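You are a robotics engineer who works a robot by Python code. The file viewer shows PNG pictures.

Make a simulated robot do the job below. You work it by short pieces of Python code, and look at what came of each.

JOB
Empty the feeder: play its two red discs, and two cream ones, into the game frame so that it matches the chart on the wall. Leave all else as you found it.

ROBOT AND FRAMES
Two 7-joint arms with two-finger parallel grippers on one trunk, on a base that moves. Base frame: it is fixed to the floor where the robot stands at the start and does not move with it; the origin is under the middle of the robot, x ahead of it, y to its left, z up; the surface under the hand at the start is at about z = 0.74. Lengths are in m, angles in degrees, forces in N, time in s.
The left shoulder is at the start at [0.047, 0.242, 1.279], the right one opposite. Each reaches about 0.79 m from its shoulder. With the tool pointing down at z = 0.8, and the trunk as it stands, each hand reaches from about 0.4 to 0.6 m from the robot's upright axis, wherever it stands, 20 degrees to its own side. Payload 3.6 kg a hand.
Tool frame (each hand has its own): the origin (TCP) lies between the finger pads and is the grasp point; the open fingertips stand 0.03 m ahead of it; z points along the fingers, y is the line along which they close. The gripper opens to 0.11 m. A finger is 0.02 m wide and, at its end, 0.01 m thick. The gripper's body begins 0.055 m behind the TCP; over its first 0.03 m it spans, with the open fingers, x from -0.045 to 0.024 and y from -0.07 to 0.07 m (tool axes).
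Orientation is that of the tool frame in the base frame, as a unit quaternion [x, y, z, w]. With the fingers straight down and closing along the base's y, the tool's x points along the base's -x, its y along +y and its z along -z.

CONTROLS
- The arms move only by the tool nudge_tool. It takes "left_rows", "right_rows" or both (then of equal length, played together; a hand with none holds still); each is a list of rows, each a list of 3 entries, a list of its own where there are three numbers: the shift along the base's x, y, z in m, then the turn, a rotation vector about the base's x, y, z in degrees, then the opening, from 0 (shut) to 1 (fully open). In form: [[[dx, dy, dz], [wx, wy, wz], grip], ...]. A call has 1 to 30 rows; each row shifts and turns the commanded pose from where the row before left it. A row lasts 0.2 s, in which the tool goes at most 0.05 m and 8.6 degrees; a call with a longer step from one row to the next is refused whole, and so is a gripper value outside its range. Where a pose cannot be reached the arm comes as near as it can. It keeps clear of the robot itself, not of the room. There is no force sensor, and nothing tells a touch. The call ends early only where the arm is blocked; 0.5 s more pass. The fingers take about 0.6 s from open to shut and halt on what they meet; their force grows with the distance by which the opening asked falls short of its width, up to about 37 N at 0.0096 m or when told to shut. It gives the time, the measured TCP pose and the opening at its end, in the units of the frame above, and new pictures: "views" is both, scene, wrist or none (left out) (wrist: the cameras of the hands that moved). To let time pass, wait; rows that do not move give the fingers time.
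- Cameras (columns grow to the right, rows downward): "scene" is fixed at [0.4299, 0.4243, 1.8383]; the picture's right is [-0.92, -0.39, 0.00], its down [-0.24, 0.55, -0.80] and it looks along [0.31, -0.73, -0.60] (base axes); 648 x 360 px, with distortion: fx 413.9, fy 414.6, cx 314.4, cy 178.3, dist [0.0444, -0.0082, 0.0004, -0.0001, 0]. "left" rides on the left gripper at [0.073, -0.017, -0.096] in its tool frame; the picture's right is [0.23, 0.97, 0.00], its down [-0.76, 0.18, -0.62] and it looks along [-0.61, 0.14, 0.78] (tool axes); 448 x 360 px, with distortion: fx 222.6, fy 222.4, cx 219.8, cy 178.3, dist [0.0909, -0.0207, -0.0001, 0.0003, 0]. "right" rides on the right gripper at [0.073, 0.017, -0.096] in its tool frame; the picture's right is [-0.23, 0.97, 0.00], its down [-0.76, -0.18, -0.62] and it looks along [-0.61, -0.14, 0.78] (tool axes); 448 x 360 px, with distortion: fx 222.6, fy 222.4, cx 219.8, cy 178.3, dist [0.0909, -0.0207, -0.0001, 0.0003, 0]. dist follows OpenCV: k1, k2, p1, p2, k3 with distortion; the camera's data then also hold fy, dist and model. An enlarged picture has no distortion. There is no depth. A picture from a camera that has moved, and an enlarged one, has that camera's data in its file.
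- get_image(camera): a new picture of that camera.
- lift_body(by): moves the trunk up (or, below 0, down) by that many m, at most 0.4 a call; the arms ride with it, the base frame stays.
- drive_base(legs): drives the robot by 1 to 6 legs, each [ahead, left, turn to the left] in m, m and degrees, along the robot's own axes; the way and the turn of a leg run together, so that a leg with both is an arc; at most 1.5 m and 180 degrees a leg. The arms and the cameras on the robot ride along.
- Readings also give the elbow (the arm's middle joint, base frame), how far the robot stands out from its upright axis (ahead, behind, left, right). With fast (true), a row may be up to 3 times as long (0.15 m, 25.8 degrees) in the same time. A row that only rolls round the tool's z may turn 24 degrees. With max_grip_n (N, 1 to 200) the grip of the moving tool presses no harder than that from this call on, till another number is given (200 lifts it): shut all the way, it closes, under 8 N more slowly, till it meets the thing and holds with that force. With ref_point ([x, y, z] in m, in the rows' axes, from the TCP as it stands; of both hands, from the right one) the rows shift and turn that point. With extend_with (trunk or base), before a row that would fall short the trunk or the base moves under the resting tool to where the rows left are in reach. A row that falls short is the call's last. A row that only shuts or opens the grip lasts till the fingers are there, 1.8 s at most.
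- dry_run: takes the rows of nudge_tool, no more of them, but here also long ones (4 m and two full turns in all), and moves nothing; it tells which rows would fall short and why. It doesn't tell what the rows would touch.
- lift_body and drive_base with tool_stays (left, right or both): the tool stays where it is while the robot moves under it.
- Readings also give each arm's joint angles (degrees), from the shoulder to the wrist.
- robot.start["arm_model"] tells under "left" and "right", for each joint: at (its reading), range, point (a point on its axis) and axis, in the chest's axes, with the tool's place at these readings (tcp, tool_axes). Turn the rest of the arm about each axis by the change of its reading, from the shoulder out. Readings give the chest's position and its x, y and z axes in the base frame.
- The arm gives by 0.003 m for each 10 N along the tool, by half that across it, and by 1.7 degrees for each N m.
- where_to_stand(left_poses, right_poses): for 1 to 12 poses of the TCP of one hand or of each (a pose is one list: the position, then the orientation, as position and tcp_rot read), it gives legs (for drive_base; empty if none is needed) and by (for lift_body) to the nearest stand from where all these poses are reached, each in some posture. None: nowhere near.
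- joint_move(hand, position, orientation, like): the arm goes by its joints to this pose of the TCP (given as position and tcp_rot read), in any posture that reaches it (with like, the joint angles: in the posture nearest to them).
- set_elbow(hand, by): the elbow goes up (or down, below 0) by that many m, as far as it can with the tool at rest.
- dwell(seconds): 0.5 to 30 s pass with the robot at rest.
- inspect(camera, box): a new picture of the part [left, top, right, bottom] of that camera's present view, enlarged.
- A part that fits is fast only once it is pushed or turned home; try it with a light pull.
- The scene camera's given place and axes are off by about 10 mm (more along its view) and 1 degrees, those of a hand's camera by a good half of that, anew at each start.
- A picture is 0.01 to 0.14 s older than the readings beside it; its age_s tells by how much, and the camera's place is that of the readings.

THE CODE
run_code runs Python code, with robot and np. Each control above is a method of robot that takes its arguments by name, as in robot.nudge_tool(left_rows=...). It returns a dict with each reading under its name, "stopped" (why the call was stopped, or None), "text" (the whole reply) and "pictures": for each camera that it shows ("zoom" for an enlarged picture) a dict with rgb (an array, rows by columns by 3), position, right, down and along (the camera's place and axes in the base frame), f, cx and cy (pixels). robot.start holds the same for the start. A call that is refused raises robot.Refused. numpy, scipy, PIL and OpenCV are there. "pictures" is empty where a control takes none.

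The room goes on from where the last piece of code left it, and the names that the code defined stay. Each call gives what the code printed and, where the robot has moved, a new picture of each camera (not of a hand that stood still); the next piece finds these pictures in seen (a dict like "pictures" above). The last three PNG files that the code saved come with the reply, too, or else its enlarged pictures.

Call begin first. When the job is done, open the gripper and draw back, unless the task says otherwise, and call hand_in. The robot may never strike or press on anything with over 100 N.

Request:
begin()

```text
The code runs in /workdir/runs/start0.
t: 0.0
left_position: [0.3455, -0.0497, 1.04]
left_tcp_rot: [0.0, 1.0, 0.001, 0.0]
left_opening: 0.1097
left_joint angles: [100.7, 2.9, -104.9, 103.2, -113.0, 88.6, -106.9]
left_elbow: [0.3576, 0.2283, 1.303]
right_position: [0.3656, -0.422, 1.023]
right_tcp_rot: [-0.001, 1.0, 0.0, 0.001]
right_opening: 0.1101
right_joint angles: [14.2, 50.8, 4.2, 115.4, 163.9, 163.9, 125.0]
right_elbow: [0.1078, -0.4853, 1.0898]
trunk travel left (down, up): [-0.394, 0.369]
robot x, y, heading: [0.0027, -0.0053, 0.0]
stands out: [0.427, 0.27, 0.303, 0.56]
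chest position: [0.0294, -0.0007, 1.2811]
chest axes: [[0.997, 0.0, -0.0769], [0.0, 1.0, 0.0002], [0.0769, -0.0002, 0.997]]
at 0 s; pictures: scene, right, left
```

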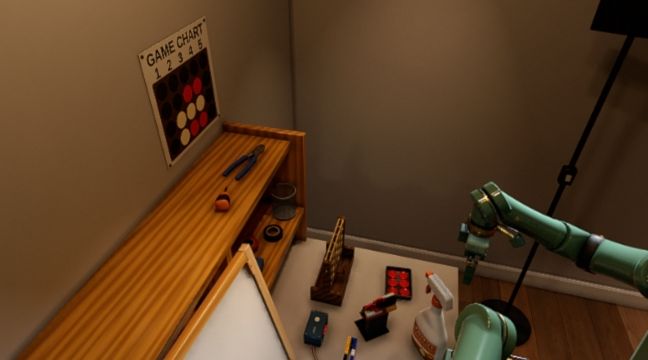

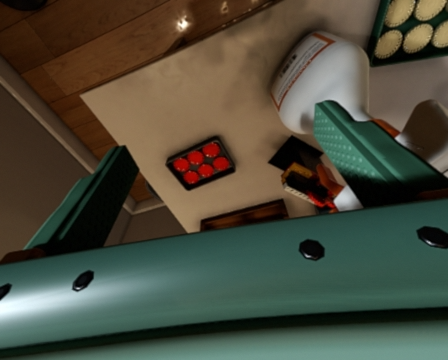

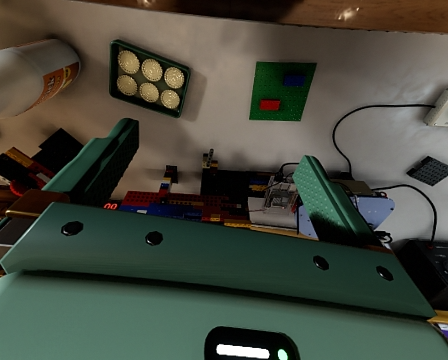

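```python
import numpy as np, cv2
from PIL import Image
print(robot.start.keys())
for k,v in robot.start['pictures'].items():
    print(k,{a:b for a,b in v.items() if a!='rgb'})
print(robot.start['arm_model'])
def save(p,name): Image.fromarray(np.asarray(p['rgb']).astype('uint8')).save(name)
r=robot.inspect(camera='scene',box=[120,5,240,175]); save(r['pictures']['zoom'],'a.png'); print(r['text'])
r=robot.inspect(camera='scene',box=[290,200,450,360]); save(r['pictures']['zoom'],'b.png')
print({a:b for a,b in r['pictures']['zoom'].items() if a!='rgb'})
```

```text
dict_keys(['stopped', 'text', 't', 'left_position', 'left_tcp_rot', 'left_opening', 'left_joint angles', 'left_elbow', 'right_position', 'right_tcp_rot', 'right_opening', 'right_joint angles', 'right_elbow', 'trunk travel left (down, up)', 'robot x, y, heading', 'stands out', 'chest position', 'chest axes', 'pictures', 'arm_model'])
scene {'position': array([0.4299, 0.4243, 1.8383]), 'right': array([-0.9196, -0.3928,  0.    ]), 'down': array([-0.237 ,  0.5548, -0.7975]), 'along': array([ 0.3132, -0.7334, -0.6033]), 'f': 413.9, 'cx': 314.4, 'cy': 178.3, 'fy': 414.6, 'dist': array([ 0.0444, -0.0082,  0.0004, -0.0001,  0.    ]), 'model': 'radial', 'age_s': 0.096}
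right {'position': array([ 0.2909, -0.4052,  1.1189]), 'right': array([0.2256, 0.9742, 0.    ]), 'down': array([ 0.7609, -0.1762,  0.6245]), 'along': array([ 0.6084, -0.1408, -0.7811]), 'f': 222.6, 'cx': 219.8, 'cy': 178.3, 'fy': 222.4, 'dist': array([ 0.0909, -0.0207, -0.0001,  0.0003,  0.    ]), 'model': 'radial', 'age_s': 0.044}
left {'position': array([ 0.2722, -0.0665,  1.1361]), 'right': array([-2.285e-01,  9.735e-01,  1.000e-04]), 'down': array([0.762 , 0.1788, 0.6225]), 'along': array([ 0.6059,  0.1423, -0.7827]), 'f': 222.6, 'cx': 219.8, 'cy': 178.3, 'fy': 222.4, 'dist': array([ 0.0909, -0.0207, -0.0001,  0.0003,  0.    ]), 'model': 'radial', 'age_s': 0.028}
{'left': {'at': [100.73, 2.93, -104.88, 103.23, -113.03, 88.55, -106.92], 'range': [[-66.0, 170.0], [-23.0, 147.0], [-147.0, 147.0], [2.0, 144.0], [-164.0, 164.0], [-164.0, 164.0], [-172.0, 172.0]], 'point': [[0.0195, 0.1739, 0.0002], [0.0195, 0.242, 0.0002], [0.1113, 0.2468, 0.0176], [0.3284, 0.2298, 0.0513], [0.3448, 0.1371, 0.0292], [0.3193, -0.0492, -0.0255], [0.3235, -0.0492, -0.0803]], 'axis': [[0.0, -1.0, 0.0002], [-0.1867, 0.0002, 0.9824], [-0.9811, -0.0512, -0.1864], [0.1675, 0.2563, -0.952], [0.1306, 0.9513, 0.2791], [0.7873, 0.2526, 0.5624], [-0.0773, 0.001, 0.997]], 'slides': [False, False, False, False, False, False, False], 'tcp': [0.3339, -0.0494, -0.2149], 'tool_axes': [[-0.997, -0.0002, -0.0773], [-0.0001, 1.0, -0.001], [0.0773, -0.001, -0.997]]}, 'right': {'at': [14.18, 50.78, 4.19, 115.42, 163.86, 163.87, 125.01], 'range': [[-66.0, 170.0], [-23.0, 147.0], [-147.0, 147.0], [2.0, 144.0], [-164.0, 164.0], [-164.0, 164.0], [-172.0, 172.0]], 'point': [[0.0195, -0.1734, 0.0003], [0.0195, -0.2414, 0.0003], [0.034, -0.314, -0.0571], [0.0956, -0.4845, -0.1822], [0.1848, -0.4787, -0.1454], [0.3404,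 -0.4218, -0.0409], [0.3447, -0.4218, -0.0957]], 'axis': [[0.0, -1.0, 0.0002], [-0.9694, 0.0, -0.2453], [0.1551, -0.7749, -0.6128], [-0.2604, -0.6304, 0.7312], [0.7941, 0.2909, 0.5336], [0.746, 0.4966, -0.4436], [0.0782, -0.0009, -0.9969]], 'slides': [False, False, False, False, False, False, False], 'tcp': [0.3552, -0.4219, -0.2303], 'tool_axes': [[-0.9969, -0.0005, -0.0782], [-0.0004, 1.0, -0.0009], [0.0782, -0.0009, -0.9969]]}}
2.14 times; it has an f, cx and cy of its own
{'position': array([0.4299, 0.4243, 1.8383]), 'right': array([-0.9196, -0.3928,  0.    ]), 'down': array([-0.237 ,  0.5548, -0.7975]), 'along': array([ 0.3132, -0.7334, -0.6033]), 'f': 939.6, 'cx': 198.4, 'cy': -49.1, 'age_s': 0.096}
at 0 s; pictures: a.png, b.png
```

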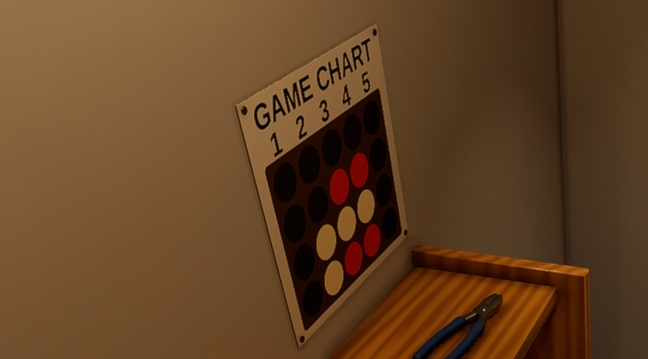

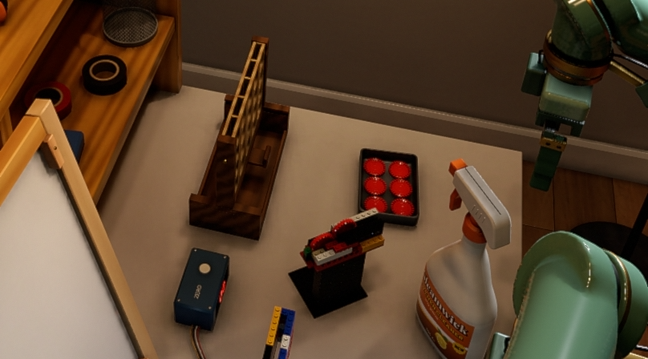

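```python
def zoom(cam,box,name):
    r=robot.inspect(camera=cam,box=box); p=r['pictures']['zoom']; save(p,name); return p
z1=zoom('scene',[335,280,415,345],'a.png')
z2=zoom('scene',[295,210,375,310],'b.png')
z3=zoom('left',[0,100,448,260],'c.png')
```

```text
at 0 s; pictures: a.png, b.png, c.png
```

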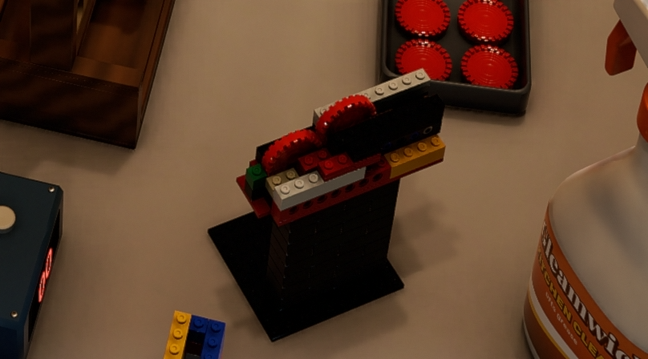

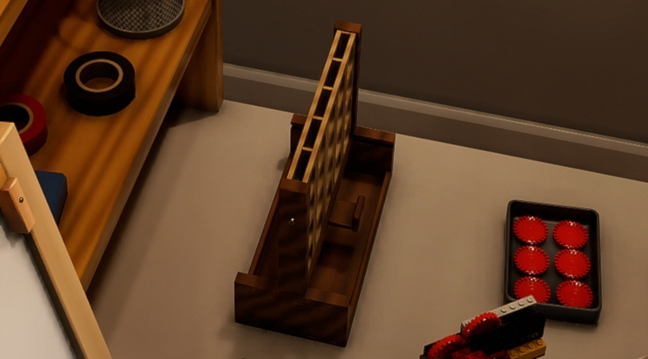

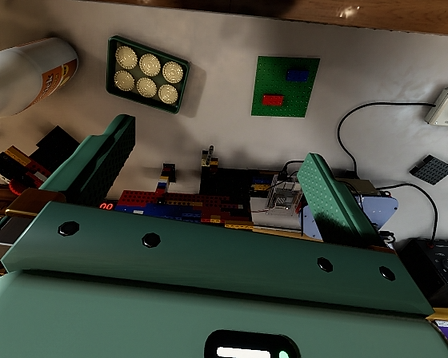

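```python
from scipy.spatial.transform import Rotation as Rot
def ray(p,u,v):
    fx=p['f']; fy=p.get('fy',fx)
    if 'dist' in p and p['dist'] is not None:
        K=np.array([[fx,0,p['cx']],[0,fy,p['cy']],[0,0,1]])
        x,y=cv2.undistortPoints(np.array([[[u,v]]],float),K,np.array(p['dist']))[0,0]
    else:
        x=(u-p['cx'])/fx; y=(v-p['cy'])/fy
    d=x*np.array(p['right'])+y*np.array(p['down'])+np.array(p['along'])
    return np.array(p['position']),d/np.linalg.norm(d)
def onz(p,u,v,z):
    o,d=ray(p,u,v); return o+d*(z-o[2])/d[2]
def proj(p,X):
    X=np.atleast_2d(X)-np.array(p['position'])
    c=np.stack([X@p['right'],X@p['down'],X@p['along']],1)
    fx=p['f']; fy=p.get('fy',fx)
    K=np.array([[fx,0,p['cx']],[0,fy,p['cy']],[0,0,1]])
    d=np.array(p['dist']) if 'dist' in p else np.zeros(5)
    return cv2.projectPoints(c,np.zeros(3),np.zeros(3),K,d)[0][:,0,:]
def tri(*obs):
    A=np.zeros((3,3));b=np.zeros(3);R=[]
    for p,u,v in obs:
        o,d=ray(p,u,v); M=np.eye(3)-np.outer(d,d); A+=M;b+=M@o;R.append((o,M))
    X=np.linalg.solve(A,b)
    return X,[round(float(np.linalg.norm(M@(X-o))),4) for o,M in R]
np.set_printoptions(precision=4,suppress=True)
S=robot.start['pictures']
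print('frame base',[onz(z2,*q,0.74) for q in [(235,322),(347,346),(393,165)]])
print('feeder base',[onz(z1,*q,0.74) for q in [(208,230),(272,340),(403,287)]])
print('red tray',[onz(z2,*q,0.755) for q in [(508,201),(598,209),(600,312)]])
print('cream tray',[onz(S['left'],*q,0.755) for q in [(111,40),(190,68),(184,116),(109,95)]])
print('bottle',onz(S['scene'],432,352,0.76))
print('table corner',onz(S['scene'],458,267,0.74),onz(S['right'],81,94,0.74))
print('red tray R',[onz(S['right'],*q,0.755) for q in [(166,160),(219,135),(236,170),(187,190)]])
```

```text
frame base [array([ 0.7624, -0.3222,  0.74  ]), array([ 0.6635, -0.3375,  0.74  ]), array([ 0.694 , -0.5504,  0.74  ])]
feeder base [array([ 0.6101, -0.3026,  0.74  ]), array([ 0.5587, -0.254 ,  0.74  ]), array([ 0.5043, -0.3105,  0.74  ])]
red tray [array([ 0.5769, -0.5369,  0.755 ]), array([ 0.4972, -0.5604,  0.755 ]), array([ 0.4699, -0.4464,  0.755 ])]
cream tray [array([ 0.3579, -0.2051,  0.755 ]), array([ 0.3656, -0.0918,  0.755 ]), array([ 0.444 , -0.0914,  0.755 ]), array([ 0.4381, -0.215 ,  0.755 ])]
bottle [ 0.3797 -0.2847  0.76  ]
table corner [ 0.3532 -0.6431  0.74  ] [ 0.3644 -0.6535  0.74  ]
red tray R [array([ 0.506 , -0.5629,  0.755 ]), array([ 0.4764, -0.4496,  0.755 ]), array([ 0.5607, -0.4339,  0.755 ]), array([ 0.5901, -0.5478,  0.755 ])]
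at 0 s; pictures: none, as the robot has not moved
```

```python
st=dict(robot.start)
def upd(r):
    for k,v in r.items():
        if k not in('pictures','text'): st[k]=v
    if r.get('stopped'): print('STOPPED',r['stopped'])
    return r
def pose(h): return np.array(st[h+'_position'],float),Rot.from_quat(st[h+'_tcp_rot'])
grip={'left':1.0,'right':1.0}
def mkrows(h,P=None,R=None,g=None,step=0.04,astep=8.0,frm=None,nmin=1):
    p0,r0=frm if frm else pose(h)
    P=p0 if P is None else np.array(P,float); R=r0 if R is None else R
    g=grip[h] if g is None else g
    d=P-p0; w=(R*r0.inv()).as_rotvec(degrees=True)
    n=max(nmin,int(np.ceil(np.linalg.norm(d)/step)),int(np.ceil(np.linalg.norm(w)/astep)))
    return [[(d/n).tolist(),(w/n).tolist(),float(g)] for _ in range(n)]
def show(h):
    p,r=pose(h); print(h,p,'z',r.as_matrix()[:,2],'y',r.as_matrix()[:,1],'open',st[h+'_opening'],'J',st[h+'_joint angles'],'elb',st[h+'_elbow'])
def go(h,P=None,R=None,g=None,step=0.04,astep=8.0,quiet=False,**kw):
    rows=mkrows(h,P,R,g,step,astep)
    if g is not None: grip[h]=g
    for i in range(0,len(rows),30):
        r=upd(robot.nudge_tool(**{h+'_rows':rows[i:i+30]},**kw))
        if r.get('stopped'): break
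    if not quiet: show(h)
    return r
def dry(h,P=None,R=None):
    r=robot.dry_run(**{h+'_rows':mkrows(h,P,R,None,0.1,20)}); print(r['text']); return r
DOWN=Rot.from_quat([0,1,0,0])
def rx(a): return Rot.from_euler('x',a,degrees=True)
def ry(a): return Rot.from_euler('y',a,degrees=True)
def rz(a): return Rot.from_euler('z',a,degrees=True)
dry('right',[0.45,-0.45,1.13],ry(-30)*DOWN)
dry('left',[0.42,-0.03,1.15],ry(-25)*DOWN)
```

```text
every row is in reach
every row is in reach
at 0 s; pictures: scene
```

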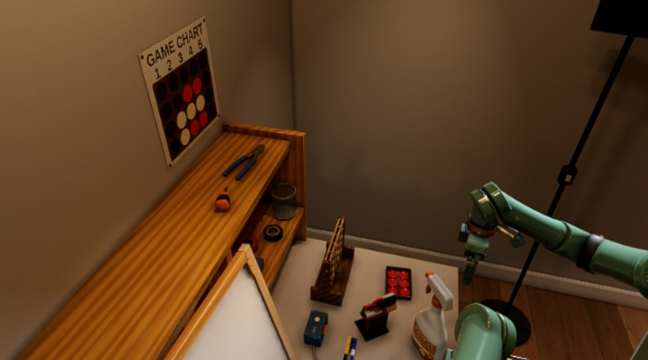

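```python
go('right',[0.45,-0.45,1.13],ry(-30)*DOWN)
go('left',[0.42,-0.03,1.15],ry(-25)*DOWN)
```

```text
right [ 0.4492 -0.4506  1.1301] z [ 0.4948 -0.0019 -0.869 ] y [ 0.0005  1.     -0.0019] open 0.1101 J [28.1, 39.0, 18.0, 115.2, 159.6, 152.3, 119.4] elb [0.1688, -0.4441, 1.0747]
left [ 0.4195 -0.0293  1.1501] z [ 0.4198 -0.0067 -0.9076] y [ 0.0052  1.     -0.005 ] open 0.1097 J [118.6, 6.7, -104.7, 107.9, -122.1, 90.5, -104.9] elb [0.3334, 0.2508, 1.4026]
at 3 s; pictures: scene, right, left
```

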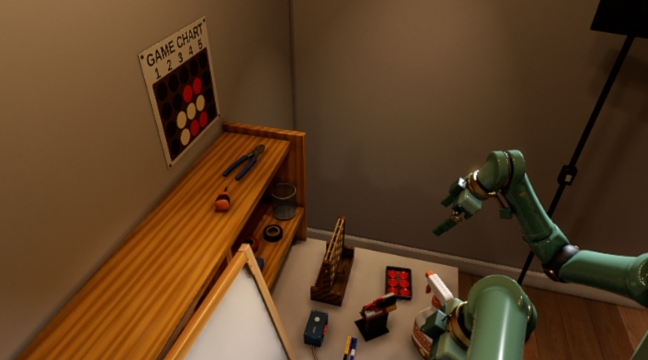

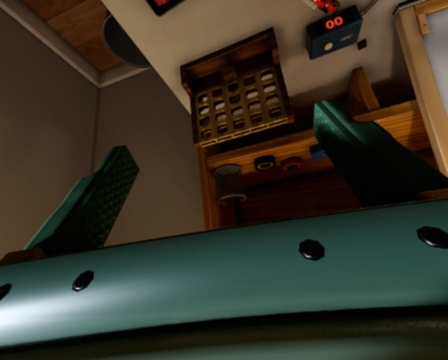

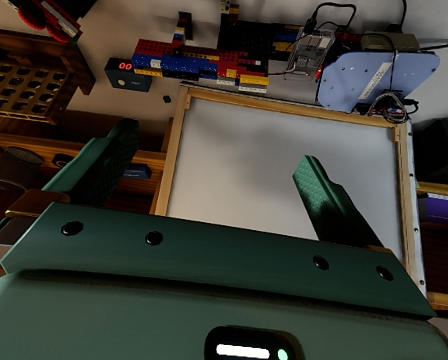

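```python
zf=zoom('right',[170,20,310,155],'a.png')
Image.open('a.png').rotate(180).resize((896,720),Image.LANCZOS).save('a.png')
zl=zoom('left',[0,0,150,130],'b.png')
Image.open('b.png').rotate(180).resize((896,720),Image.LANCZOS).save('b.png')
```

```text
at 3 s; pictures: a.png, b.png
```

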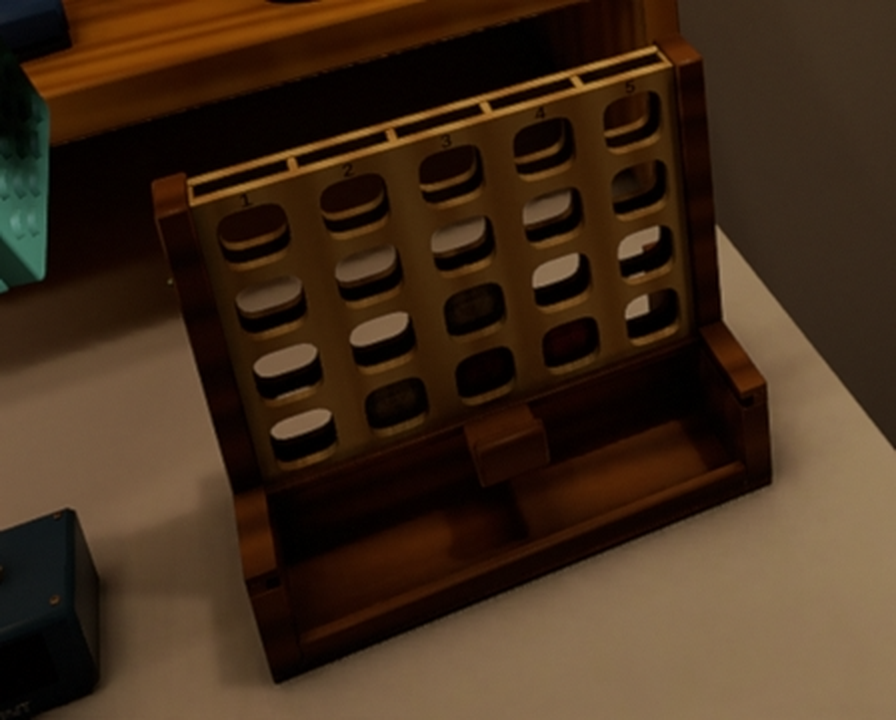

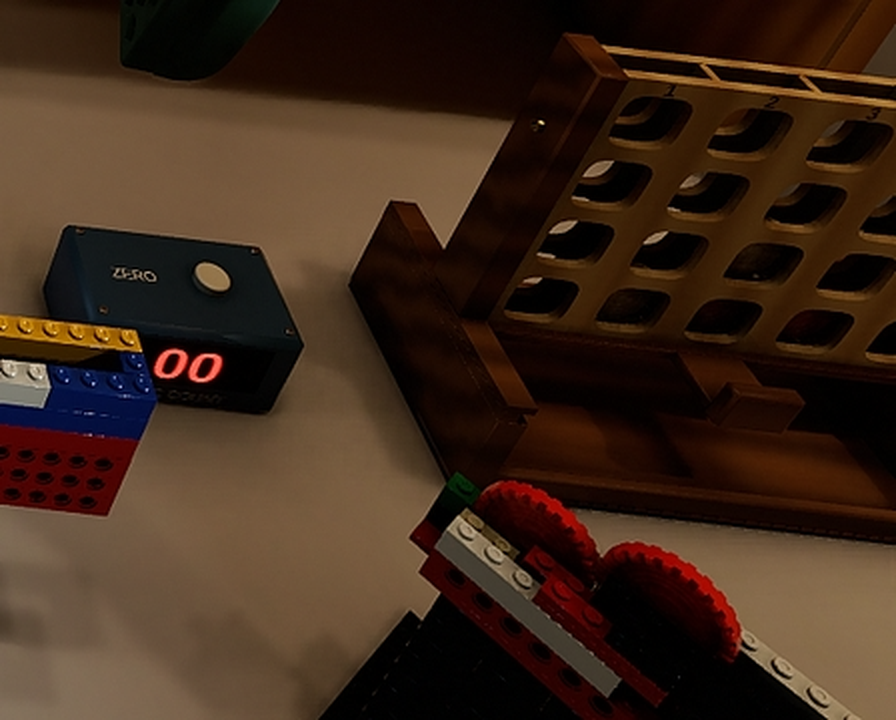

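```python
def view(p,name=None,flip=True,s=2,gamma=1.0):
    im=np.asarray(p['rgb']).astype('uint8'); H,W=im.shape[:2]; q=dict(p)
    if flip:
        im=im[::-1,::-1]; q['right']=-np.array(p['right']); q['down']=-np.array(p['down']); q['cx']=W-1-p['cx']; q['cy']=H-1-p['cy']
        if 'dist' in p: d=np.array(p['dist']).copy(); d[2:4]*=-1; q['dist']=d
    im=cv2.resize(np.ascontiguousarray(im),None,fx=s,fy=s,interpolation=cv2.INTER_CUBIC)
    q['f']=p['f']*s; q['cx']=(q['cx']+.5)*s-.5; q['cy']=(q['cy']+.5)*s-.5
    if 'fy' in p: q['fy']=p['fy']*s
    if gamma!=1: im=(255*(im/255.)**gamma).astype('uint8')
    q['rgb']=im
    if name: Image.fromarray(im).save(name)
    return q
vf=view(zf,'a.png',gamma=0.55); vl=view(zl)
print('div1',tri((vf,293,163),(vl,711,72),(z2,304,149)))
print('div2',tri((vf,392,136),(vl,812,85),(z2,315,118)))
print('div3',tri((vf,486,108),(z2,326,88)))
print('div4',tri((vf,577,82),(z2,336,60)))
print('end0',tri((vf,190,190),(z2,295,180)))
print('end5',tri((vf,664,56),(z2,346,33)))
print('d1 top',tri((vl,525,490),(z1,292,137)))
print('d2 top',tri((vl,675,560),(z1,346,103)))
print('green',tri((vl,460,484),(z1,254,170)))
print('white studs',tri((vl,466,530),(z1,286,189)),tri((vl,523,579),(z1,313,178)))
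```

```text
div1 (array([ 0.7324, -0.3785,  0.9231]), [0.0086, 0.014, 0.0091])
div2 (array([ 0.737 , -0.4149,  0.9229]), [0.0089, 0.0146, 0.0093])
div3 (array([ 0.7349, -0.457 ,  0.9198]), [0.004, 0.004])
div4 (array([ 0.739 , -0.493 ,  0.9202]), [0.0043, 0.0043])
end0 (array([ 0.721 , -0.3484,  0.9203]), [0.0039, 0.0039])
end5 (array([ 0.7425, -0.5287,  0.9213]), [0.0046, 0.0046])
d1 top (array([ 0.561 , -0.2489,  0.9145]), [0.001, 0.001])
d2 top (array([ 0.5417, -0.2694,  0.9262]), [0.0004, 0.0004])
green (array([ 0.5759, -0.244 ,  0.8914]), [0.0016, 0.0016])
white studs (array([ 0.5582, -0.2373,  0.8962]), [0.0022, 0.0022]) (array([ 0.5481, -0.2473,  0.8969]), [0.002, 0.002])
at 3 s; pictures: a.png
```

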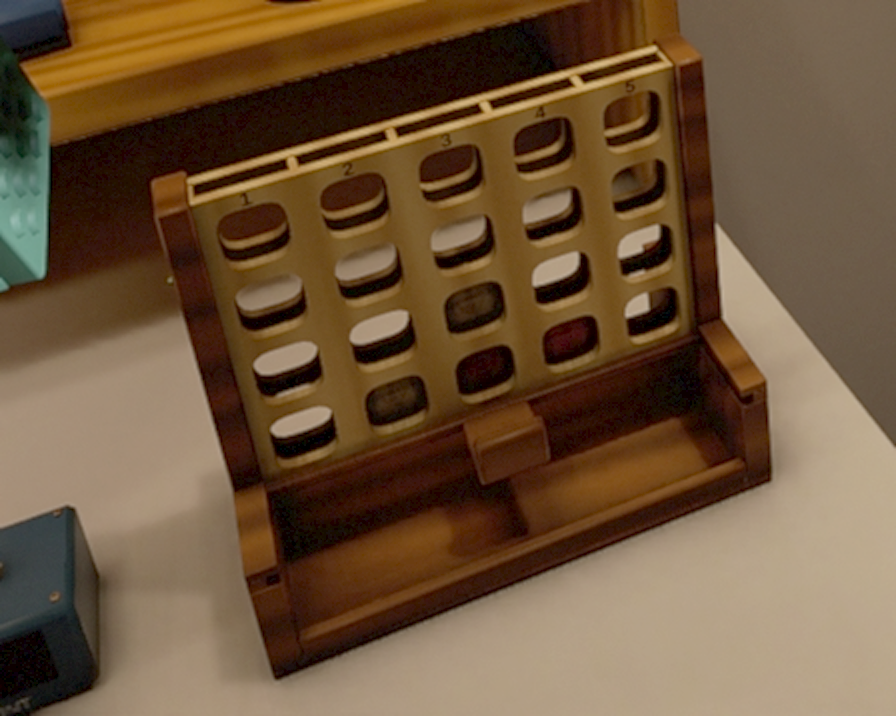

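```python
import time, pickle
def mosaic(cam,s=3,rows=2):
    # undistorted high-res picture, stitched from enlarged tiles
    W,H=448,360; tiles=[]
    xs=np.linspace(0,W-W/s,s+1); ys=[0,H/s-15] if rows==2 else np.linspace(0,H-H/s,s+1)
    for y in ys:
        for x in xs:
            tiles.append(robot.inspect(camera=cam,box=[int(x),int(y),int(x+W/s),int(y+H/s)])['pictures']['zoom'])
    F=222.6*s; cx=219.8*s; cy=178.3*s; Hh=int((ys[-1]+H/s)*s)
    acc=np.zeros((Hh,W*s,3)); wt=np.zeros((Hh,W*s))
    for t in tiles:
        k=F/t['f']; M=np.array([[k,0,cx-k*t['cx']],[0,k,cy-k*t['cy']]])
        w=np.zeros((H,W),np.float32); w[2:-2,2:-2]=1; w=cv2.distanceTransform(w.astype('uint8'),cv2.DIST_L2,3)
        a=cv2.warpAffine(np.asarray(t['rgb']).astype('float32'),M,(W*s,Hh),flags=cv2.INTER_CUBIC); ww=cv2.warpAffine(w,M,(W*s,Hh))
        acc+=a*ww[...,None]; wt+=ww
    im=np.clip(acc/np.maximum(wt,1e-6)[...,None],0,255).astype('uint8')
    t=tiles[0]
    p=dict(rgb=im,position=np.array(t['position']),right=np.array(t['right']),down=np.array(t['down']),along=np.array(t['along']),f=F,cx=cx,cy=cy,cam=cam,tcp=pose(cam)[0],rot=pose(cam)[1])
    return p
t0=time.time(); m=mosaic('right'); print(time.time()-t0)
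shots={'right':[m],'left':[mosaic('left')]}
view(m,'a.png',s=1,gamma=0.6); view(shots['left'][0],'b.png',s=1,gamma=0.6)
print(robot.dwell(seconds=0.5)['text'])
```

```text
4.289980411529541
t: 3.3
left_position: [0.4193, -0.0294, 1.15]
left_tcp_rot: [0.002, 0.977, -0.003, 0.215]
left_opening: 0.1097
left_joint angles: [118.6, 6.7, -104.7, 107.9, -122.1, 90.5, -104.9]
left_elbow: [0.3334, 0.2508, 1.4026]
right_position: [0.449, -0.4503, 1.1298]
right_tcp_rot: [0.0, 0.967, -0.002, 0.256]
right_opening: 0.1101
right_joint angles: [28.0, 38.9, 18.0, 115.4, 159.6, 152.2, 119.5]
right_elbow: [0.1688, -0.4439, 1.0734]
trunk travel left (down, up): [-0.394, 0.369]
robot x, y, heading: [0.0027, -0.0053, 0.0]
stands out: [0.473, 0.27, 0.314, 0.52]
chest position: [0.0294, -0.0007, 1.2811]
chest axes: [[0.997, 0.0, -0.0769], [0.0, 1.0, 0.0002], [0.0769, -0.0002, 0.997]]
at 3 s; pictures: scene, a.png, b.png
```

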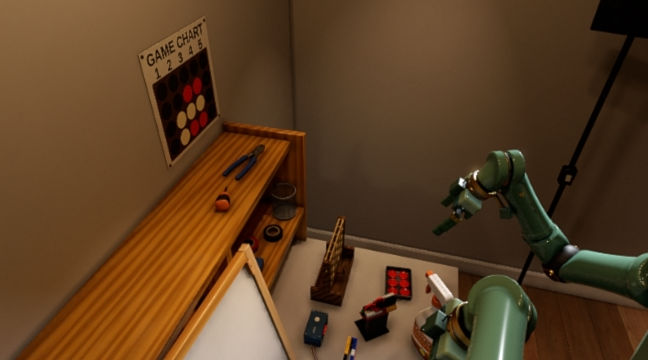

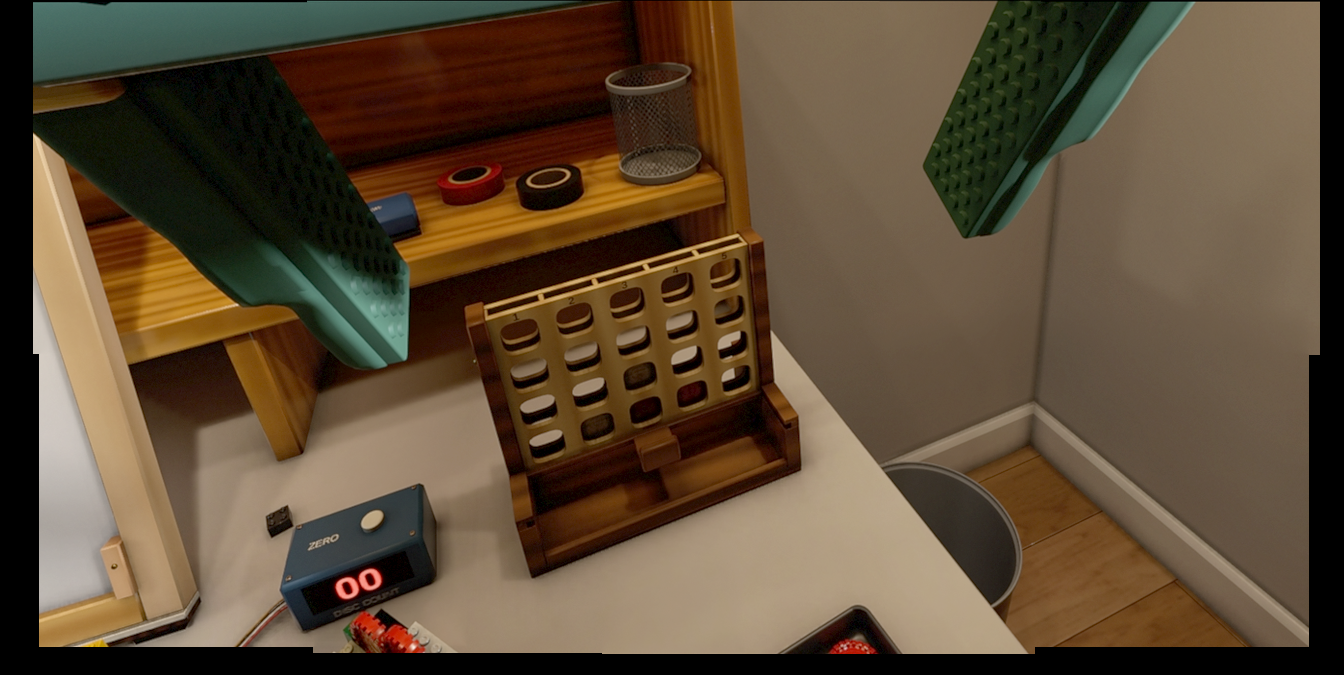

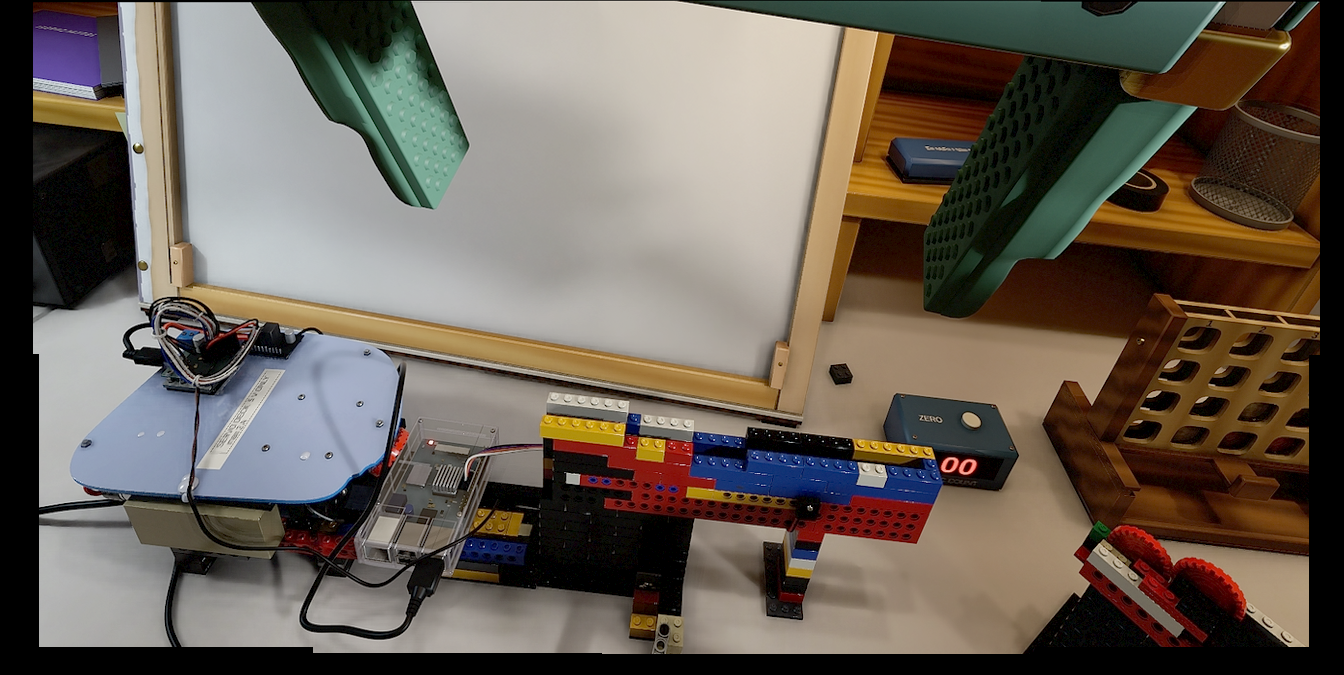

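```python
LP=[([0.42,-0.03,1.09],ry(-5)*DOWN),([0.45,0.06,1.08],rz(-35)*ry(-5)*DOWN),([0.48,0.06,1.10],rz(-70)*ry(-10)*DOWN),([0.48,-0.10,1.10],rz(-30)*DOWN),([0.46,-0.10,1.09],rz(25)*ry(-10)*DOWN),([0.50,-0.03,1.10],ry(12)*DOWN),([0.42,0.10,1.10],rz(-10)*ry(-10)*DOWN)]
for P,R in LP:
    r=robot.dry_run(left_rows=mkrows('left',P,R,None,0.1,20))
    if 'every row' not in r['text']: print('skip',r['text']); continue
    go('left',P,R); upd(robot.dwell(seconds=0.5)); shots['left'].append(mosaic('left'))
ims=[view(m,s=1,gamma=0.7)['rgb'] for m in shots['left']]
def sheet(ims,name,cols=2,k=0.5):
    ims=[cv2.resize(i,None,fx=k,fy=k,interpolation=cv2.INTER_AREA) for i in ims]
    while len(ims)%cols: ims.append(np.zeros_like(ims[0]))
    Image.fromarray(np.vstack([np.hstack(ims[i:i+cols]) for i in range(0,len(ims),cols)])).save(name)
sheet(ims,'a.png')
```

```text
left [ 0.4193 -0.0311  1.0904] z [ 0.0879  0.0039 -0.9961] y [0.0018 1.     0.0041] open 0.1097 J [108.2, 6.0, -105.4, 95.3, -108.9, 89.6, -119.3] elb [0.3503, 0.2438, 1.3464]
left [0.4496 0.0601 1.0801] z [ 0.0691 -0.0532 -0.9962] y [ 0.5745  0.8185 -0.0039] open 0.1097 J [108.9, 22.1, -109.5, 101.4, -106.3, 83.0, -162.4] elb [0.3406, 0.3326, 1.3443]
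skip left hand would fall short: row 1, 2 (row 1: joint 7 at its end (1 is at the shoulder); short by 0.007 m and 7.0 degrees; another posture of the arm reaches the last pose; with extend_with the robot looks for a place from which the rows are in reach)
left [ 0.4801 -0.0993  1.0998] z [ 0.0016  0.0058 -1.    ] y [0.5041 0.8637 0.0058] open 0.1097 J [106.7, -11.7, -107.8, 59.2, -97.9, 95.2, -172.0] elb [0.3428, 0.1507, 1.3329]
left [ 0.4603 -0.0992  1.0899] z [ 0.1556  0.0713 -0.9853] y [-0.423   0.9061 -0.0013] open 0.1097 J [107.7, -11.2, -108.0, 70.6, -107.9, 93.1, -103.2] elb [0.34, 0.1554, 1.3368]
left [ 0.5005 -0.03    1.0988] z [-0.2109 -0.0062 -0.9775] y [-0.0026  1.     -0.0058] open 0.1097 J [104.6, -4.5, -109.1, 54.0, -92.9, 105.4, -159.2] elb [0.3527, 0.1904, 1.3236]
left [0.4194 0.0999 1.1009] z [ 0.1757 -0.0271 -0.9841] y [0.1698 0.9855 0.0032] open 0.1097 J [112.5, 30.8, -108.9, 116.7, -115.1, 85.7, -129.9] elb [0.3171, 0.3775, 1.3588]
at 15 s; pictures: scene, left, a.png
```

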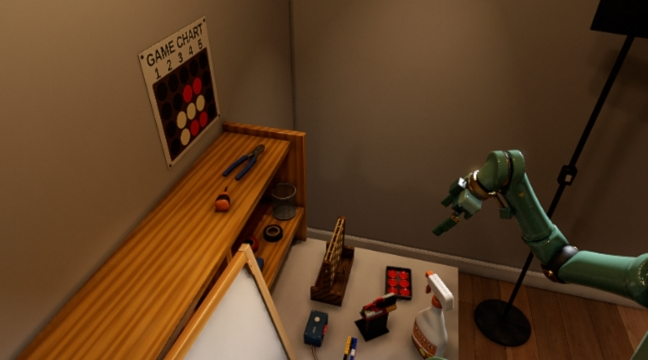

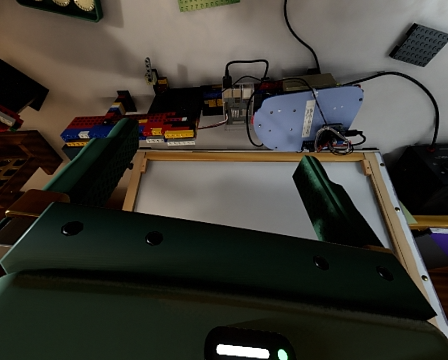

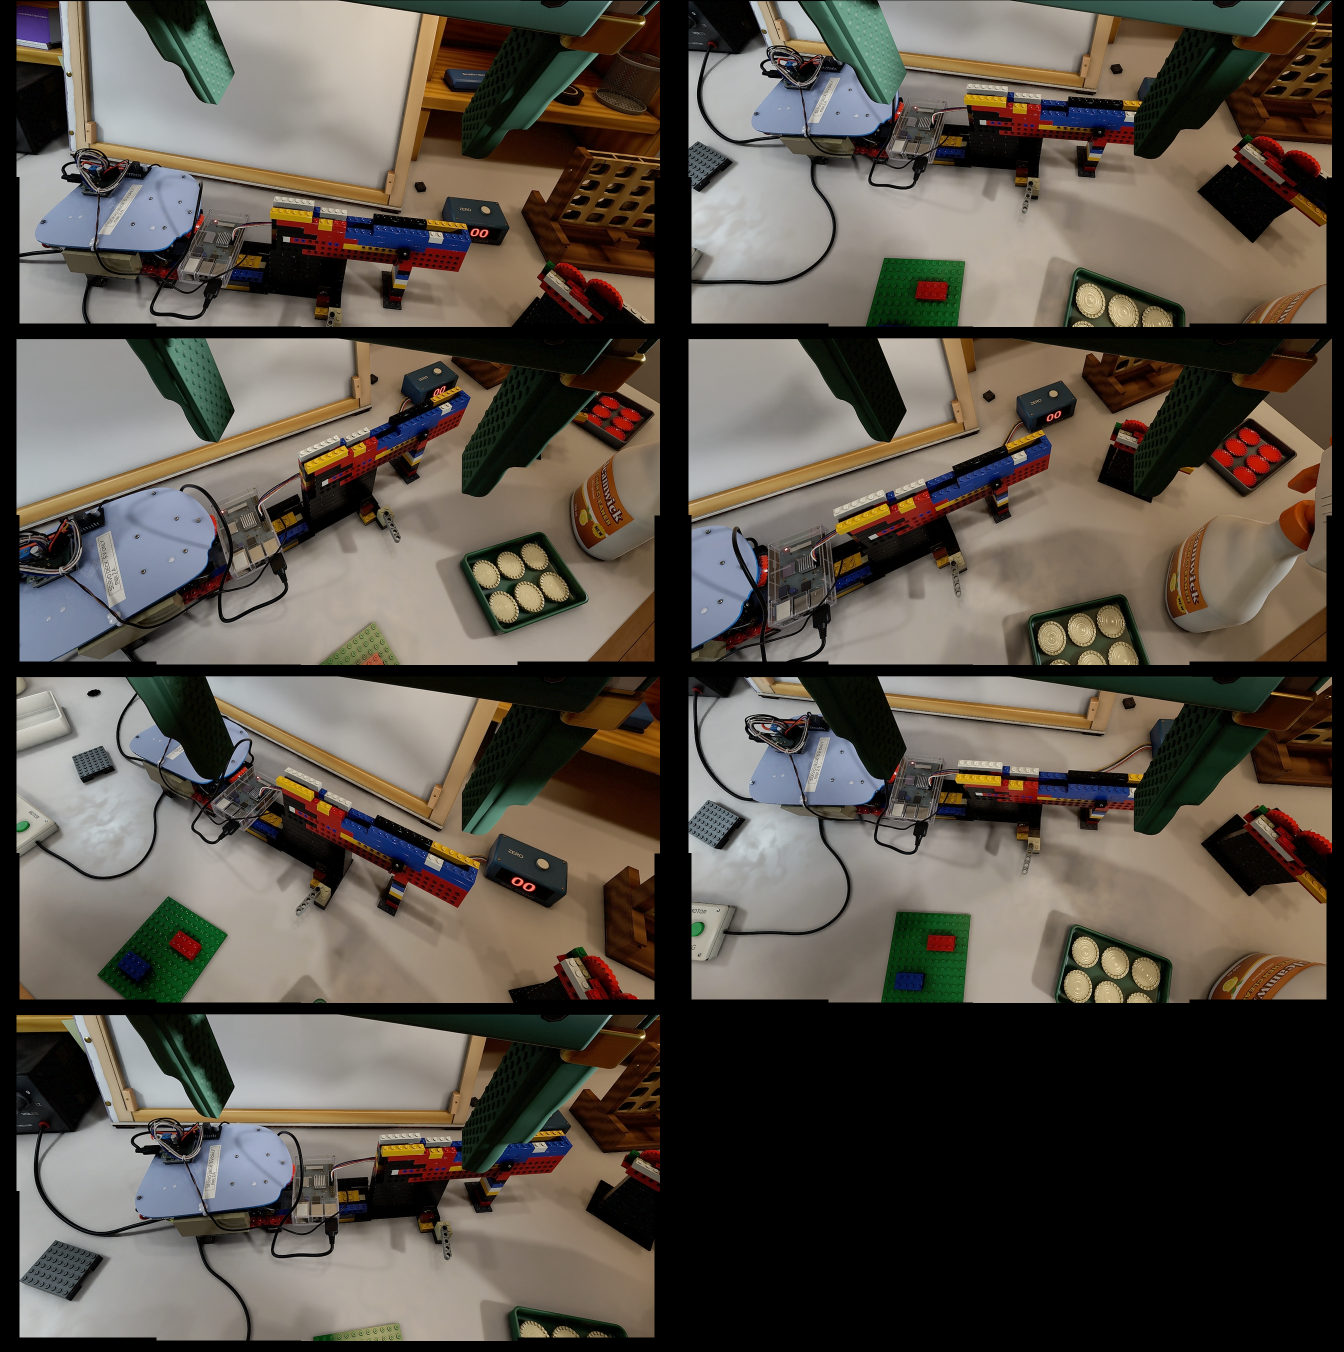

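```python
go('left',[0.38,0.24,1.12],DOWN)
RP=[([0.50,-0.42,1.10],ry(-5)*DOWN),([0.50,-0.42,1.10],rz(35)*ry(-5)*DOWN),([0.50,-0.30,1.11],rz(45)*ry(-10)*DOWN),([0.50,-0.25,1.11],rz(10)*ry(5)*DOWN),([0.48,-0.12,1.11],rz(20)*ry(-5)*DOWN),([0.48,-0.12,1.11],rz(-25)*ry(-5)*DOWN),([0.45,-0.10,1.11],rz(0)*ry(10)*DOWN),([0.50,-0.22,1.12],rz(-20)*ry(-20)*DOWN)]
for P,R in RP:
    r=robot.dry_run(right_rows=mkrows('right',P,R,None,0.1,20))
    if 'every row' not in r['text']: print('skip',r['text']); continue
    go('right',P,R); upd(robot.dwell(seconds=0.5)); shots['right'].append(mosaic('right'))
sheet([view(m,s=1,gamma=0.7)['rgb'] for m in shots['right']],'a.png')
```

```text
left [0.3794 0.2399 1.1203] z [ 0.004  -0.014  -0.9999] y [ 0.004   0.9999 -0.014 ] open 0.1097 J [120.6, 56.1, -114.6, 124.4, -108.1, 95.0, -144.6] elb [0.225, 0.4851, 1.3546]
right [ 0.5003 -0.4195  1.1024] z [ 0.0839  0.002  -0.9965] y [-0.0001  1.      0.002 ] open 0.1101 J [52.5, 45.0, -18.0, 88.2, 157.8, 165.1, 117.6] elb [0.2327, -0.4549, 1.1505]
right [ 0.5006 -0.42    1.0992] z [ 0.0704  0.0492 -0.9963] y [-0.5692  0.8222  0.0004] open 0.1101 J [52.4, 45.8, -18.3, 86.8, 165.1, 160.8, 87.1] elb [0.2309, -0.4572, 1.1524]
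skip right hand would fall short: row 2 (row 2: joint 5, 6 at its end (1 is at the shoulder); short by 0.04 m and 4.0 degrees; another posture of the arm reaches the last pose; with extend_with the robot looks for a place from which the rows are in reach)
skip right hand would fall short: row 1, 2 (row 1: joint 5, 6 at its end (1 is at the shoulder); short by 0.054 m and 9.0 degrees; another posture of the arm reaches the last pose; with extend_with the robot looks for a place from which the rows are in reach)
skip right hand would fall short: row 1, 2, 3, 4 (row 1: joint 5, 6 at its end (1 is at the shoulder); short by 0.019 m and 1.0 degrees; another posture of the arm reaches the last pose; with extend_with the robot looks for a place from which the rows are in reach)
skip right hand would fall short: row 1, 2, 3, 4 (row 1: joint 5, 6 at its end (1 is at the shoulder); short by 0.01 m and 2.0 degrees; another posture of the arm reaches the last pose; with extend_with the robot looks for a place from which the rows are in reach)
skip right hand would fall short: row 1, 2, 3, 4 (row 1: joint 5, 6 at its end (1 is at the shoulder); short by 0.056 m and 7.0 degrees; another posture of the arm reaches the last pose; with extend_with the robot looks for a place from which the rows are in reach)
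right [ 0.4989 -0.2216  1.1187] z [ 0.3215 -0.1177 -0.9396] y [ 0.3367  0.9416 -0.0027] open 0.1101 J [60.3, 32.1, -41.0, 109.7, 150.6, 165.1, 170.9] elb [0.2878, -0.3896, 1.1443]
at 22 s; pictures: scene, right, left, a.png
```

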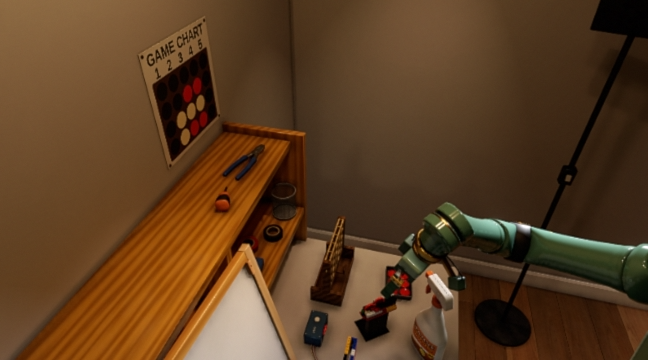

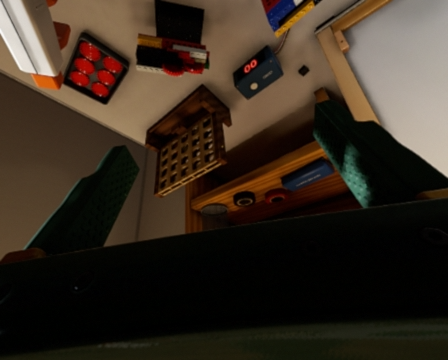

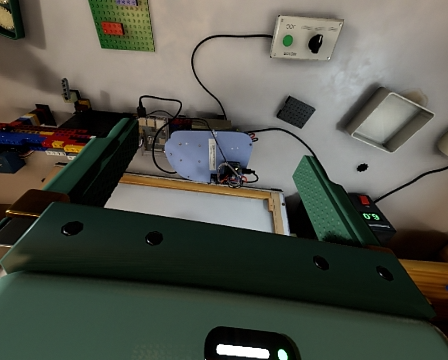

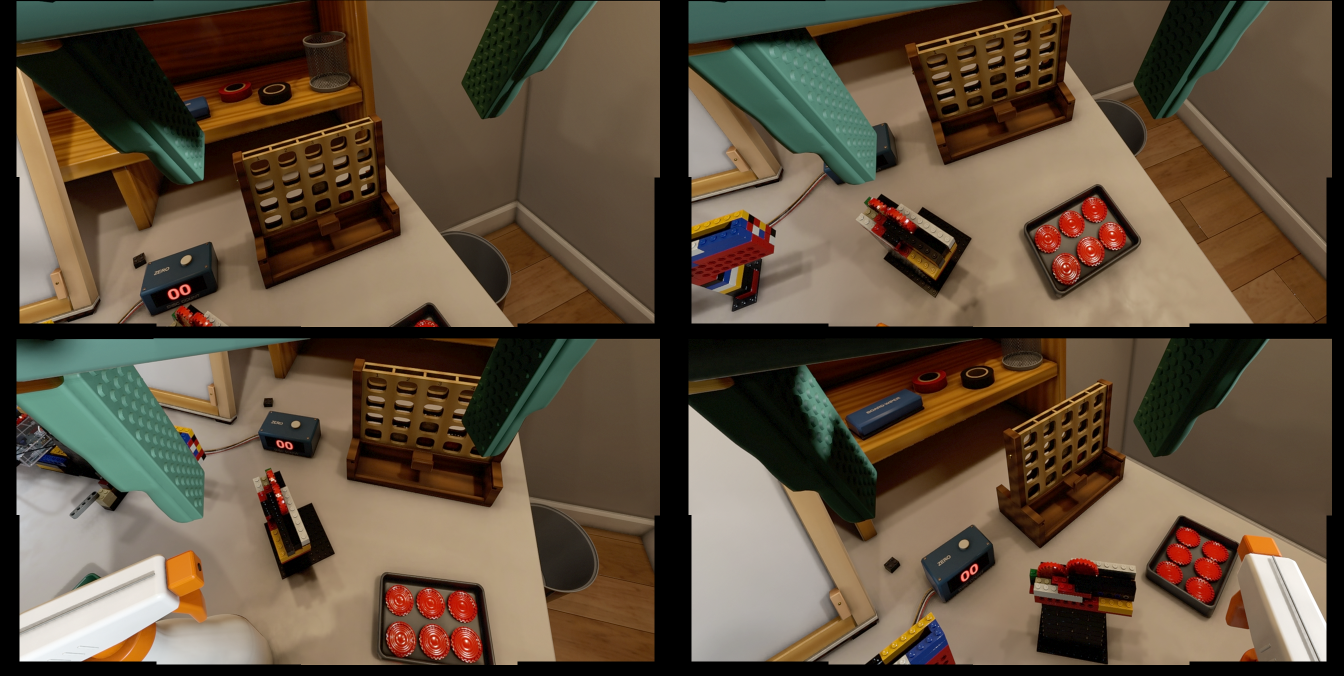

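```python
from scipy.optimize import least_squares
AM=robot.start['arm_model']
def chest(): return np.array(st['chest position']),np.array(st['chest axes']).T
def fk(h,q,ch=None,pts=False):
    m=AM[h]; R=np.eye(3); t=np.zeros(3); P=[]
    for i in range(7):
        a=np.array(m['axis'][i]); a=a/np.linalg.norm(a); p=np.array(m['point'][i])
        P.append(R@p+t)
        th=np.radians(q[i]-m['at'][i]); K=np.array([[0,-a[2],a[1]],[a[2],0,-a[0]],[-a[1],a[0],0]])
        Ri=np.eye(3)+np.sin(th)*K+(1-np.cos(th))*K@K
        t=R@(p-Ri@p)+t; R=R@Ri
    c,C=ch if ch else chest()
    X=C@(R@np.array(m['tcp'])+t)+c; Rt=C@R@np.array(m['tool_axes']).T
    if pts: return X,Rt,np.array(P)@C.T+c
    return X,Rt
for h in('left','right'):
    X,Rt,P=fk(h,st[h+'_joint angles'],pts=True); print(X,st[h+'_position'],(Rot.from_matrix(Rt)*pose(h)[1].inv()).as_rotvec(degrees=True)); print(P)
def ik(h,P,R,q0,ch=None,margin=3,wreg=1e-5):
    rg=np.array(AM[h]['range']); lo=rg[:,0]+margin; hi=rg[:,1]-margin; q0=np.clip(q0,lo+1e-3,hi-1e-3); Rm=R.as_matrix()
    def f(q):
        X,Rt=fk(h,q,ch); return np.r_[X-P,0.2*cv2.Rodrigues(Rt@Rm.T)[0][:,0],wreg*(q-q0)]
    s=least_squares(f,q0,bounds=(lo,hi),max_nfev=60,x_scale=50)
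    return s.x,np.linalg.norm(s.fun[:6])
def iks(h,P,R,n=25,ch=None,seed=0,pr=True):
    rg=np.array(AM[h]['range']); rng=np.random.default_rng(seed); out=[]
    for i in range(n):
        q,e=ik(h,np.array(P),R,rng.uniform(rg[:,0],rg[:,1]),ch)
        if e<1e-3: out.append((np.min(np.minimum(q-rg[:,0],rg[:,1]-q)),q))
    out.sort(key=lambda a:-a[0])
    if pr:
        for m,q in out[:8]:
            pp=fk(h,q,ch,True)[2]; print(round(m),np.round(q),'elb',pp[3].round(2),'wr',pp[5].round(2))
    return out
o=iks('right',[0.48,-0.2,1.12],DOWN)
print(st['chest position'],st['chest axes'])
```

```text
[0.3803 0.2397 1.1216] [0.38, 0.2397, 1.1209] [-0.0004 -0.1247 -0.0347]
[[0.0478 0.1734 1.2798]
 [0.0478 0.2415 1.2798]
 [0.0949 0.3189 1.3031]
 [0.23   0.4846 1.3563]
 [0.2957 0.4145 1.3456]
 [0.3797 0.2409 1.3115]
 [0.3798 0.2406 1.2566]]
[ 0.4995 -0.2207  1.1202] [0.4995, -0.2204, 1.1187] [-0.0397  0.039  -0.0599]
[[ 0.0478 -0.1739  1.2799]
 [ 0.0478 -0.2419  1.2799]
 [ 0.1135 -0.2917  1.2354]
 [ 0.2874 -0.3916  1.1443]
 [ 0.3535 -0.336   1.1878]
 [ 0.4382 -0.1986  1.2987]
 [ 0.4559 -0.205   1.247 ]]
34 [ 100.   41.  -92.   99.  130. -110.   93.] elb [ 0.3  -0.43  1.3 ] wr [ 0.48 -0.2   1.31]
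33 [  89.   41.  -77.   99.  131. -124.  101.] elb [ 0.3  -0.42  1.26] wr [ 0.48 -0.2   1.31]
20 [ 122.   36. -124.   99.  -94.   85. -152.] elb [ 0.29 -0.4   1.39] wr [ 0.48 -0.2   1.31]
15 [ 103.   41.  -96.   99. -118.  107. -157.] elb [ 0.3  -0.43  1.31] wr [ 0.48 -0.2   1.31]
3 [-63. 142.  64.  99. 133. -91.  82.] elb [ 0.29 -0.41  1.37] wr [ 0.48 -0.2   1.31]
3 [ -58.  144.   57.   99.  -95.   86. -152.] elb [ 0.29 -0.41  1.39] wr [ 0.48 -0.2   1.31]
3 [-58. 144.  57.  99. 135. -86.  78.] elb [ 0.29 -0.41  1.39] wr [ 0.48 -0.2   1.31]
3 [  70.   33.  -50.   99.  144. -161.  126.] elb [ 0.3  -0.39  1.19] wr [ 0.48 -0.2   1.31]
[0.0283, -0.0005, 1.2811] [[0.997, 0.0, -0.0768], [0.0, 1.0, 0.0], [0.0768, 0.0, 0.997]]
at 22 s; pictures: none, as the robot has not moved
```

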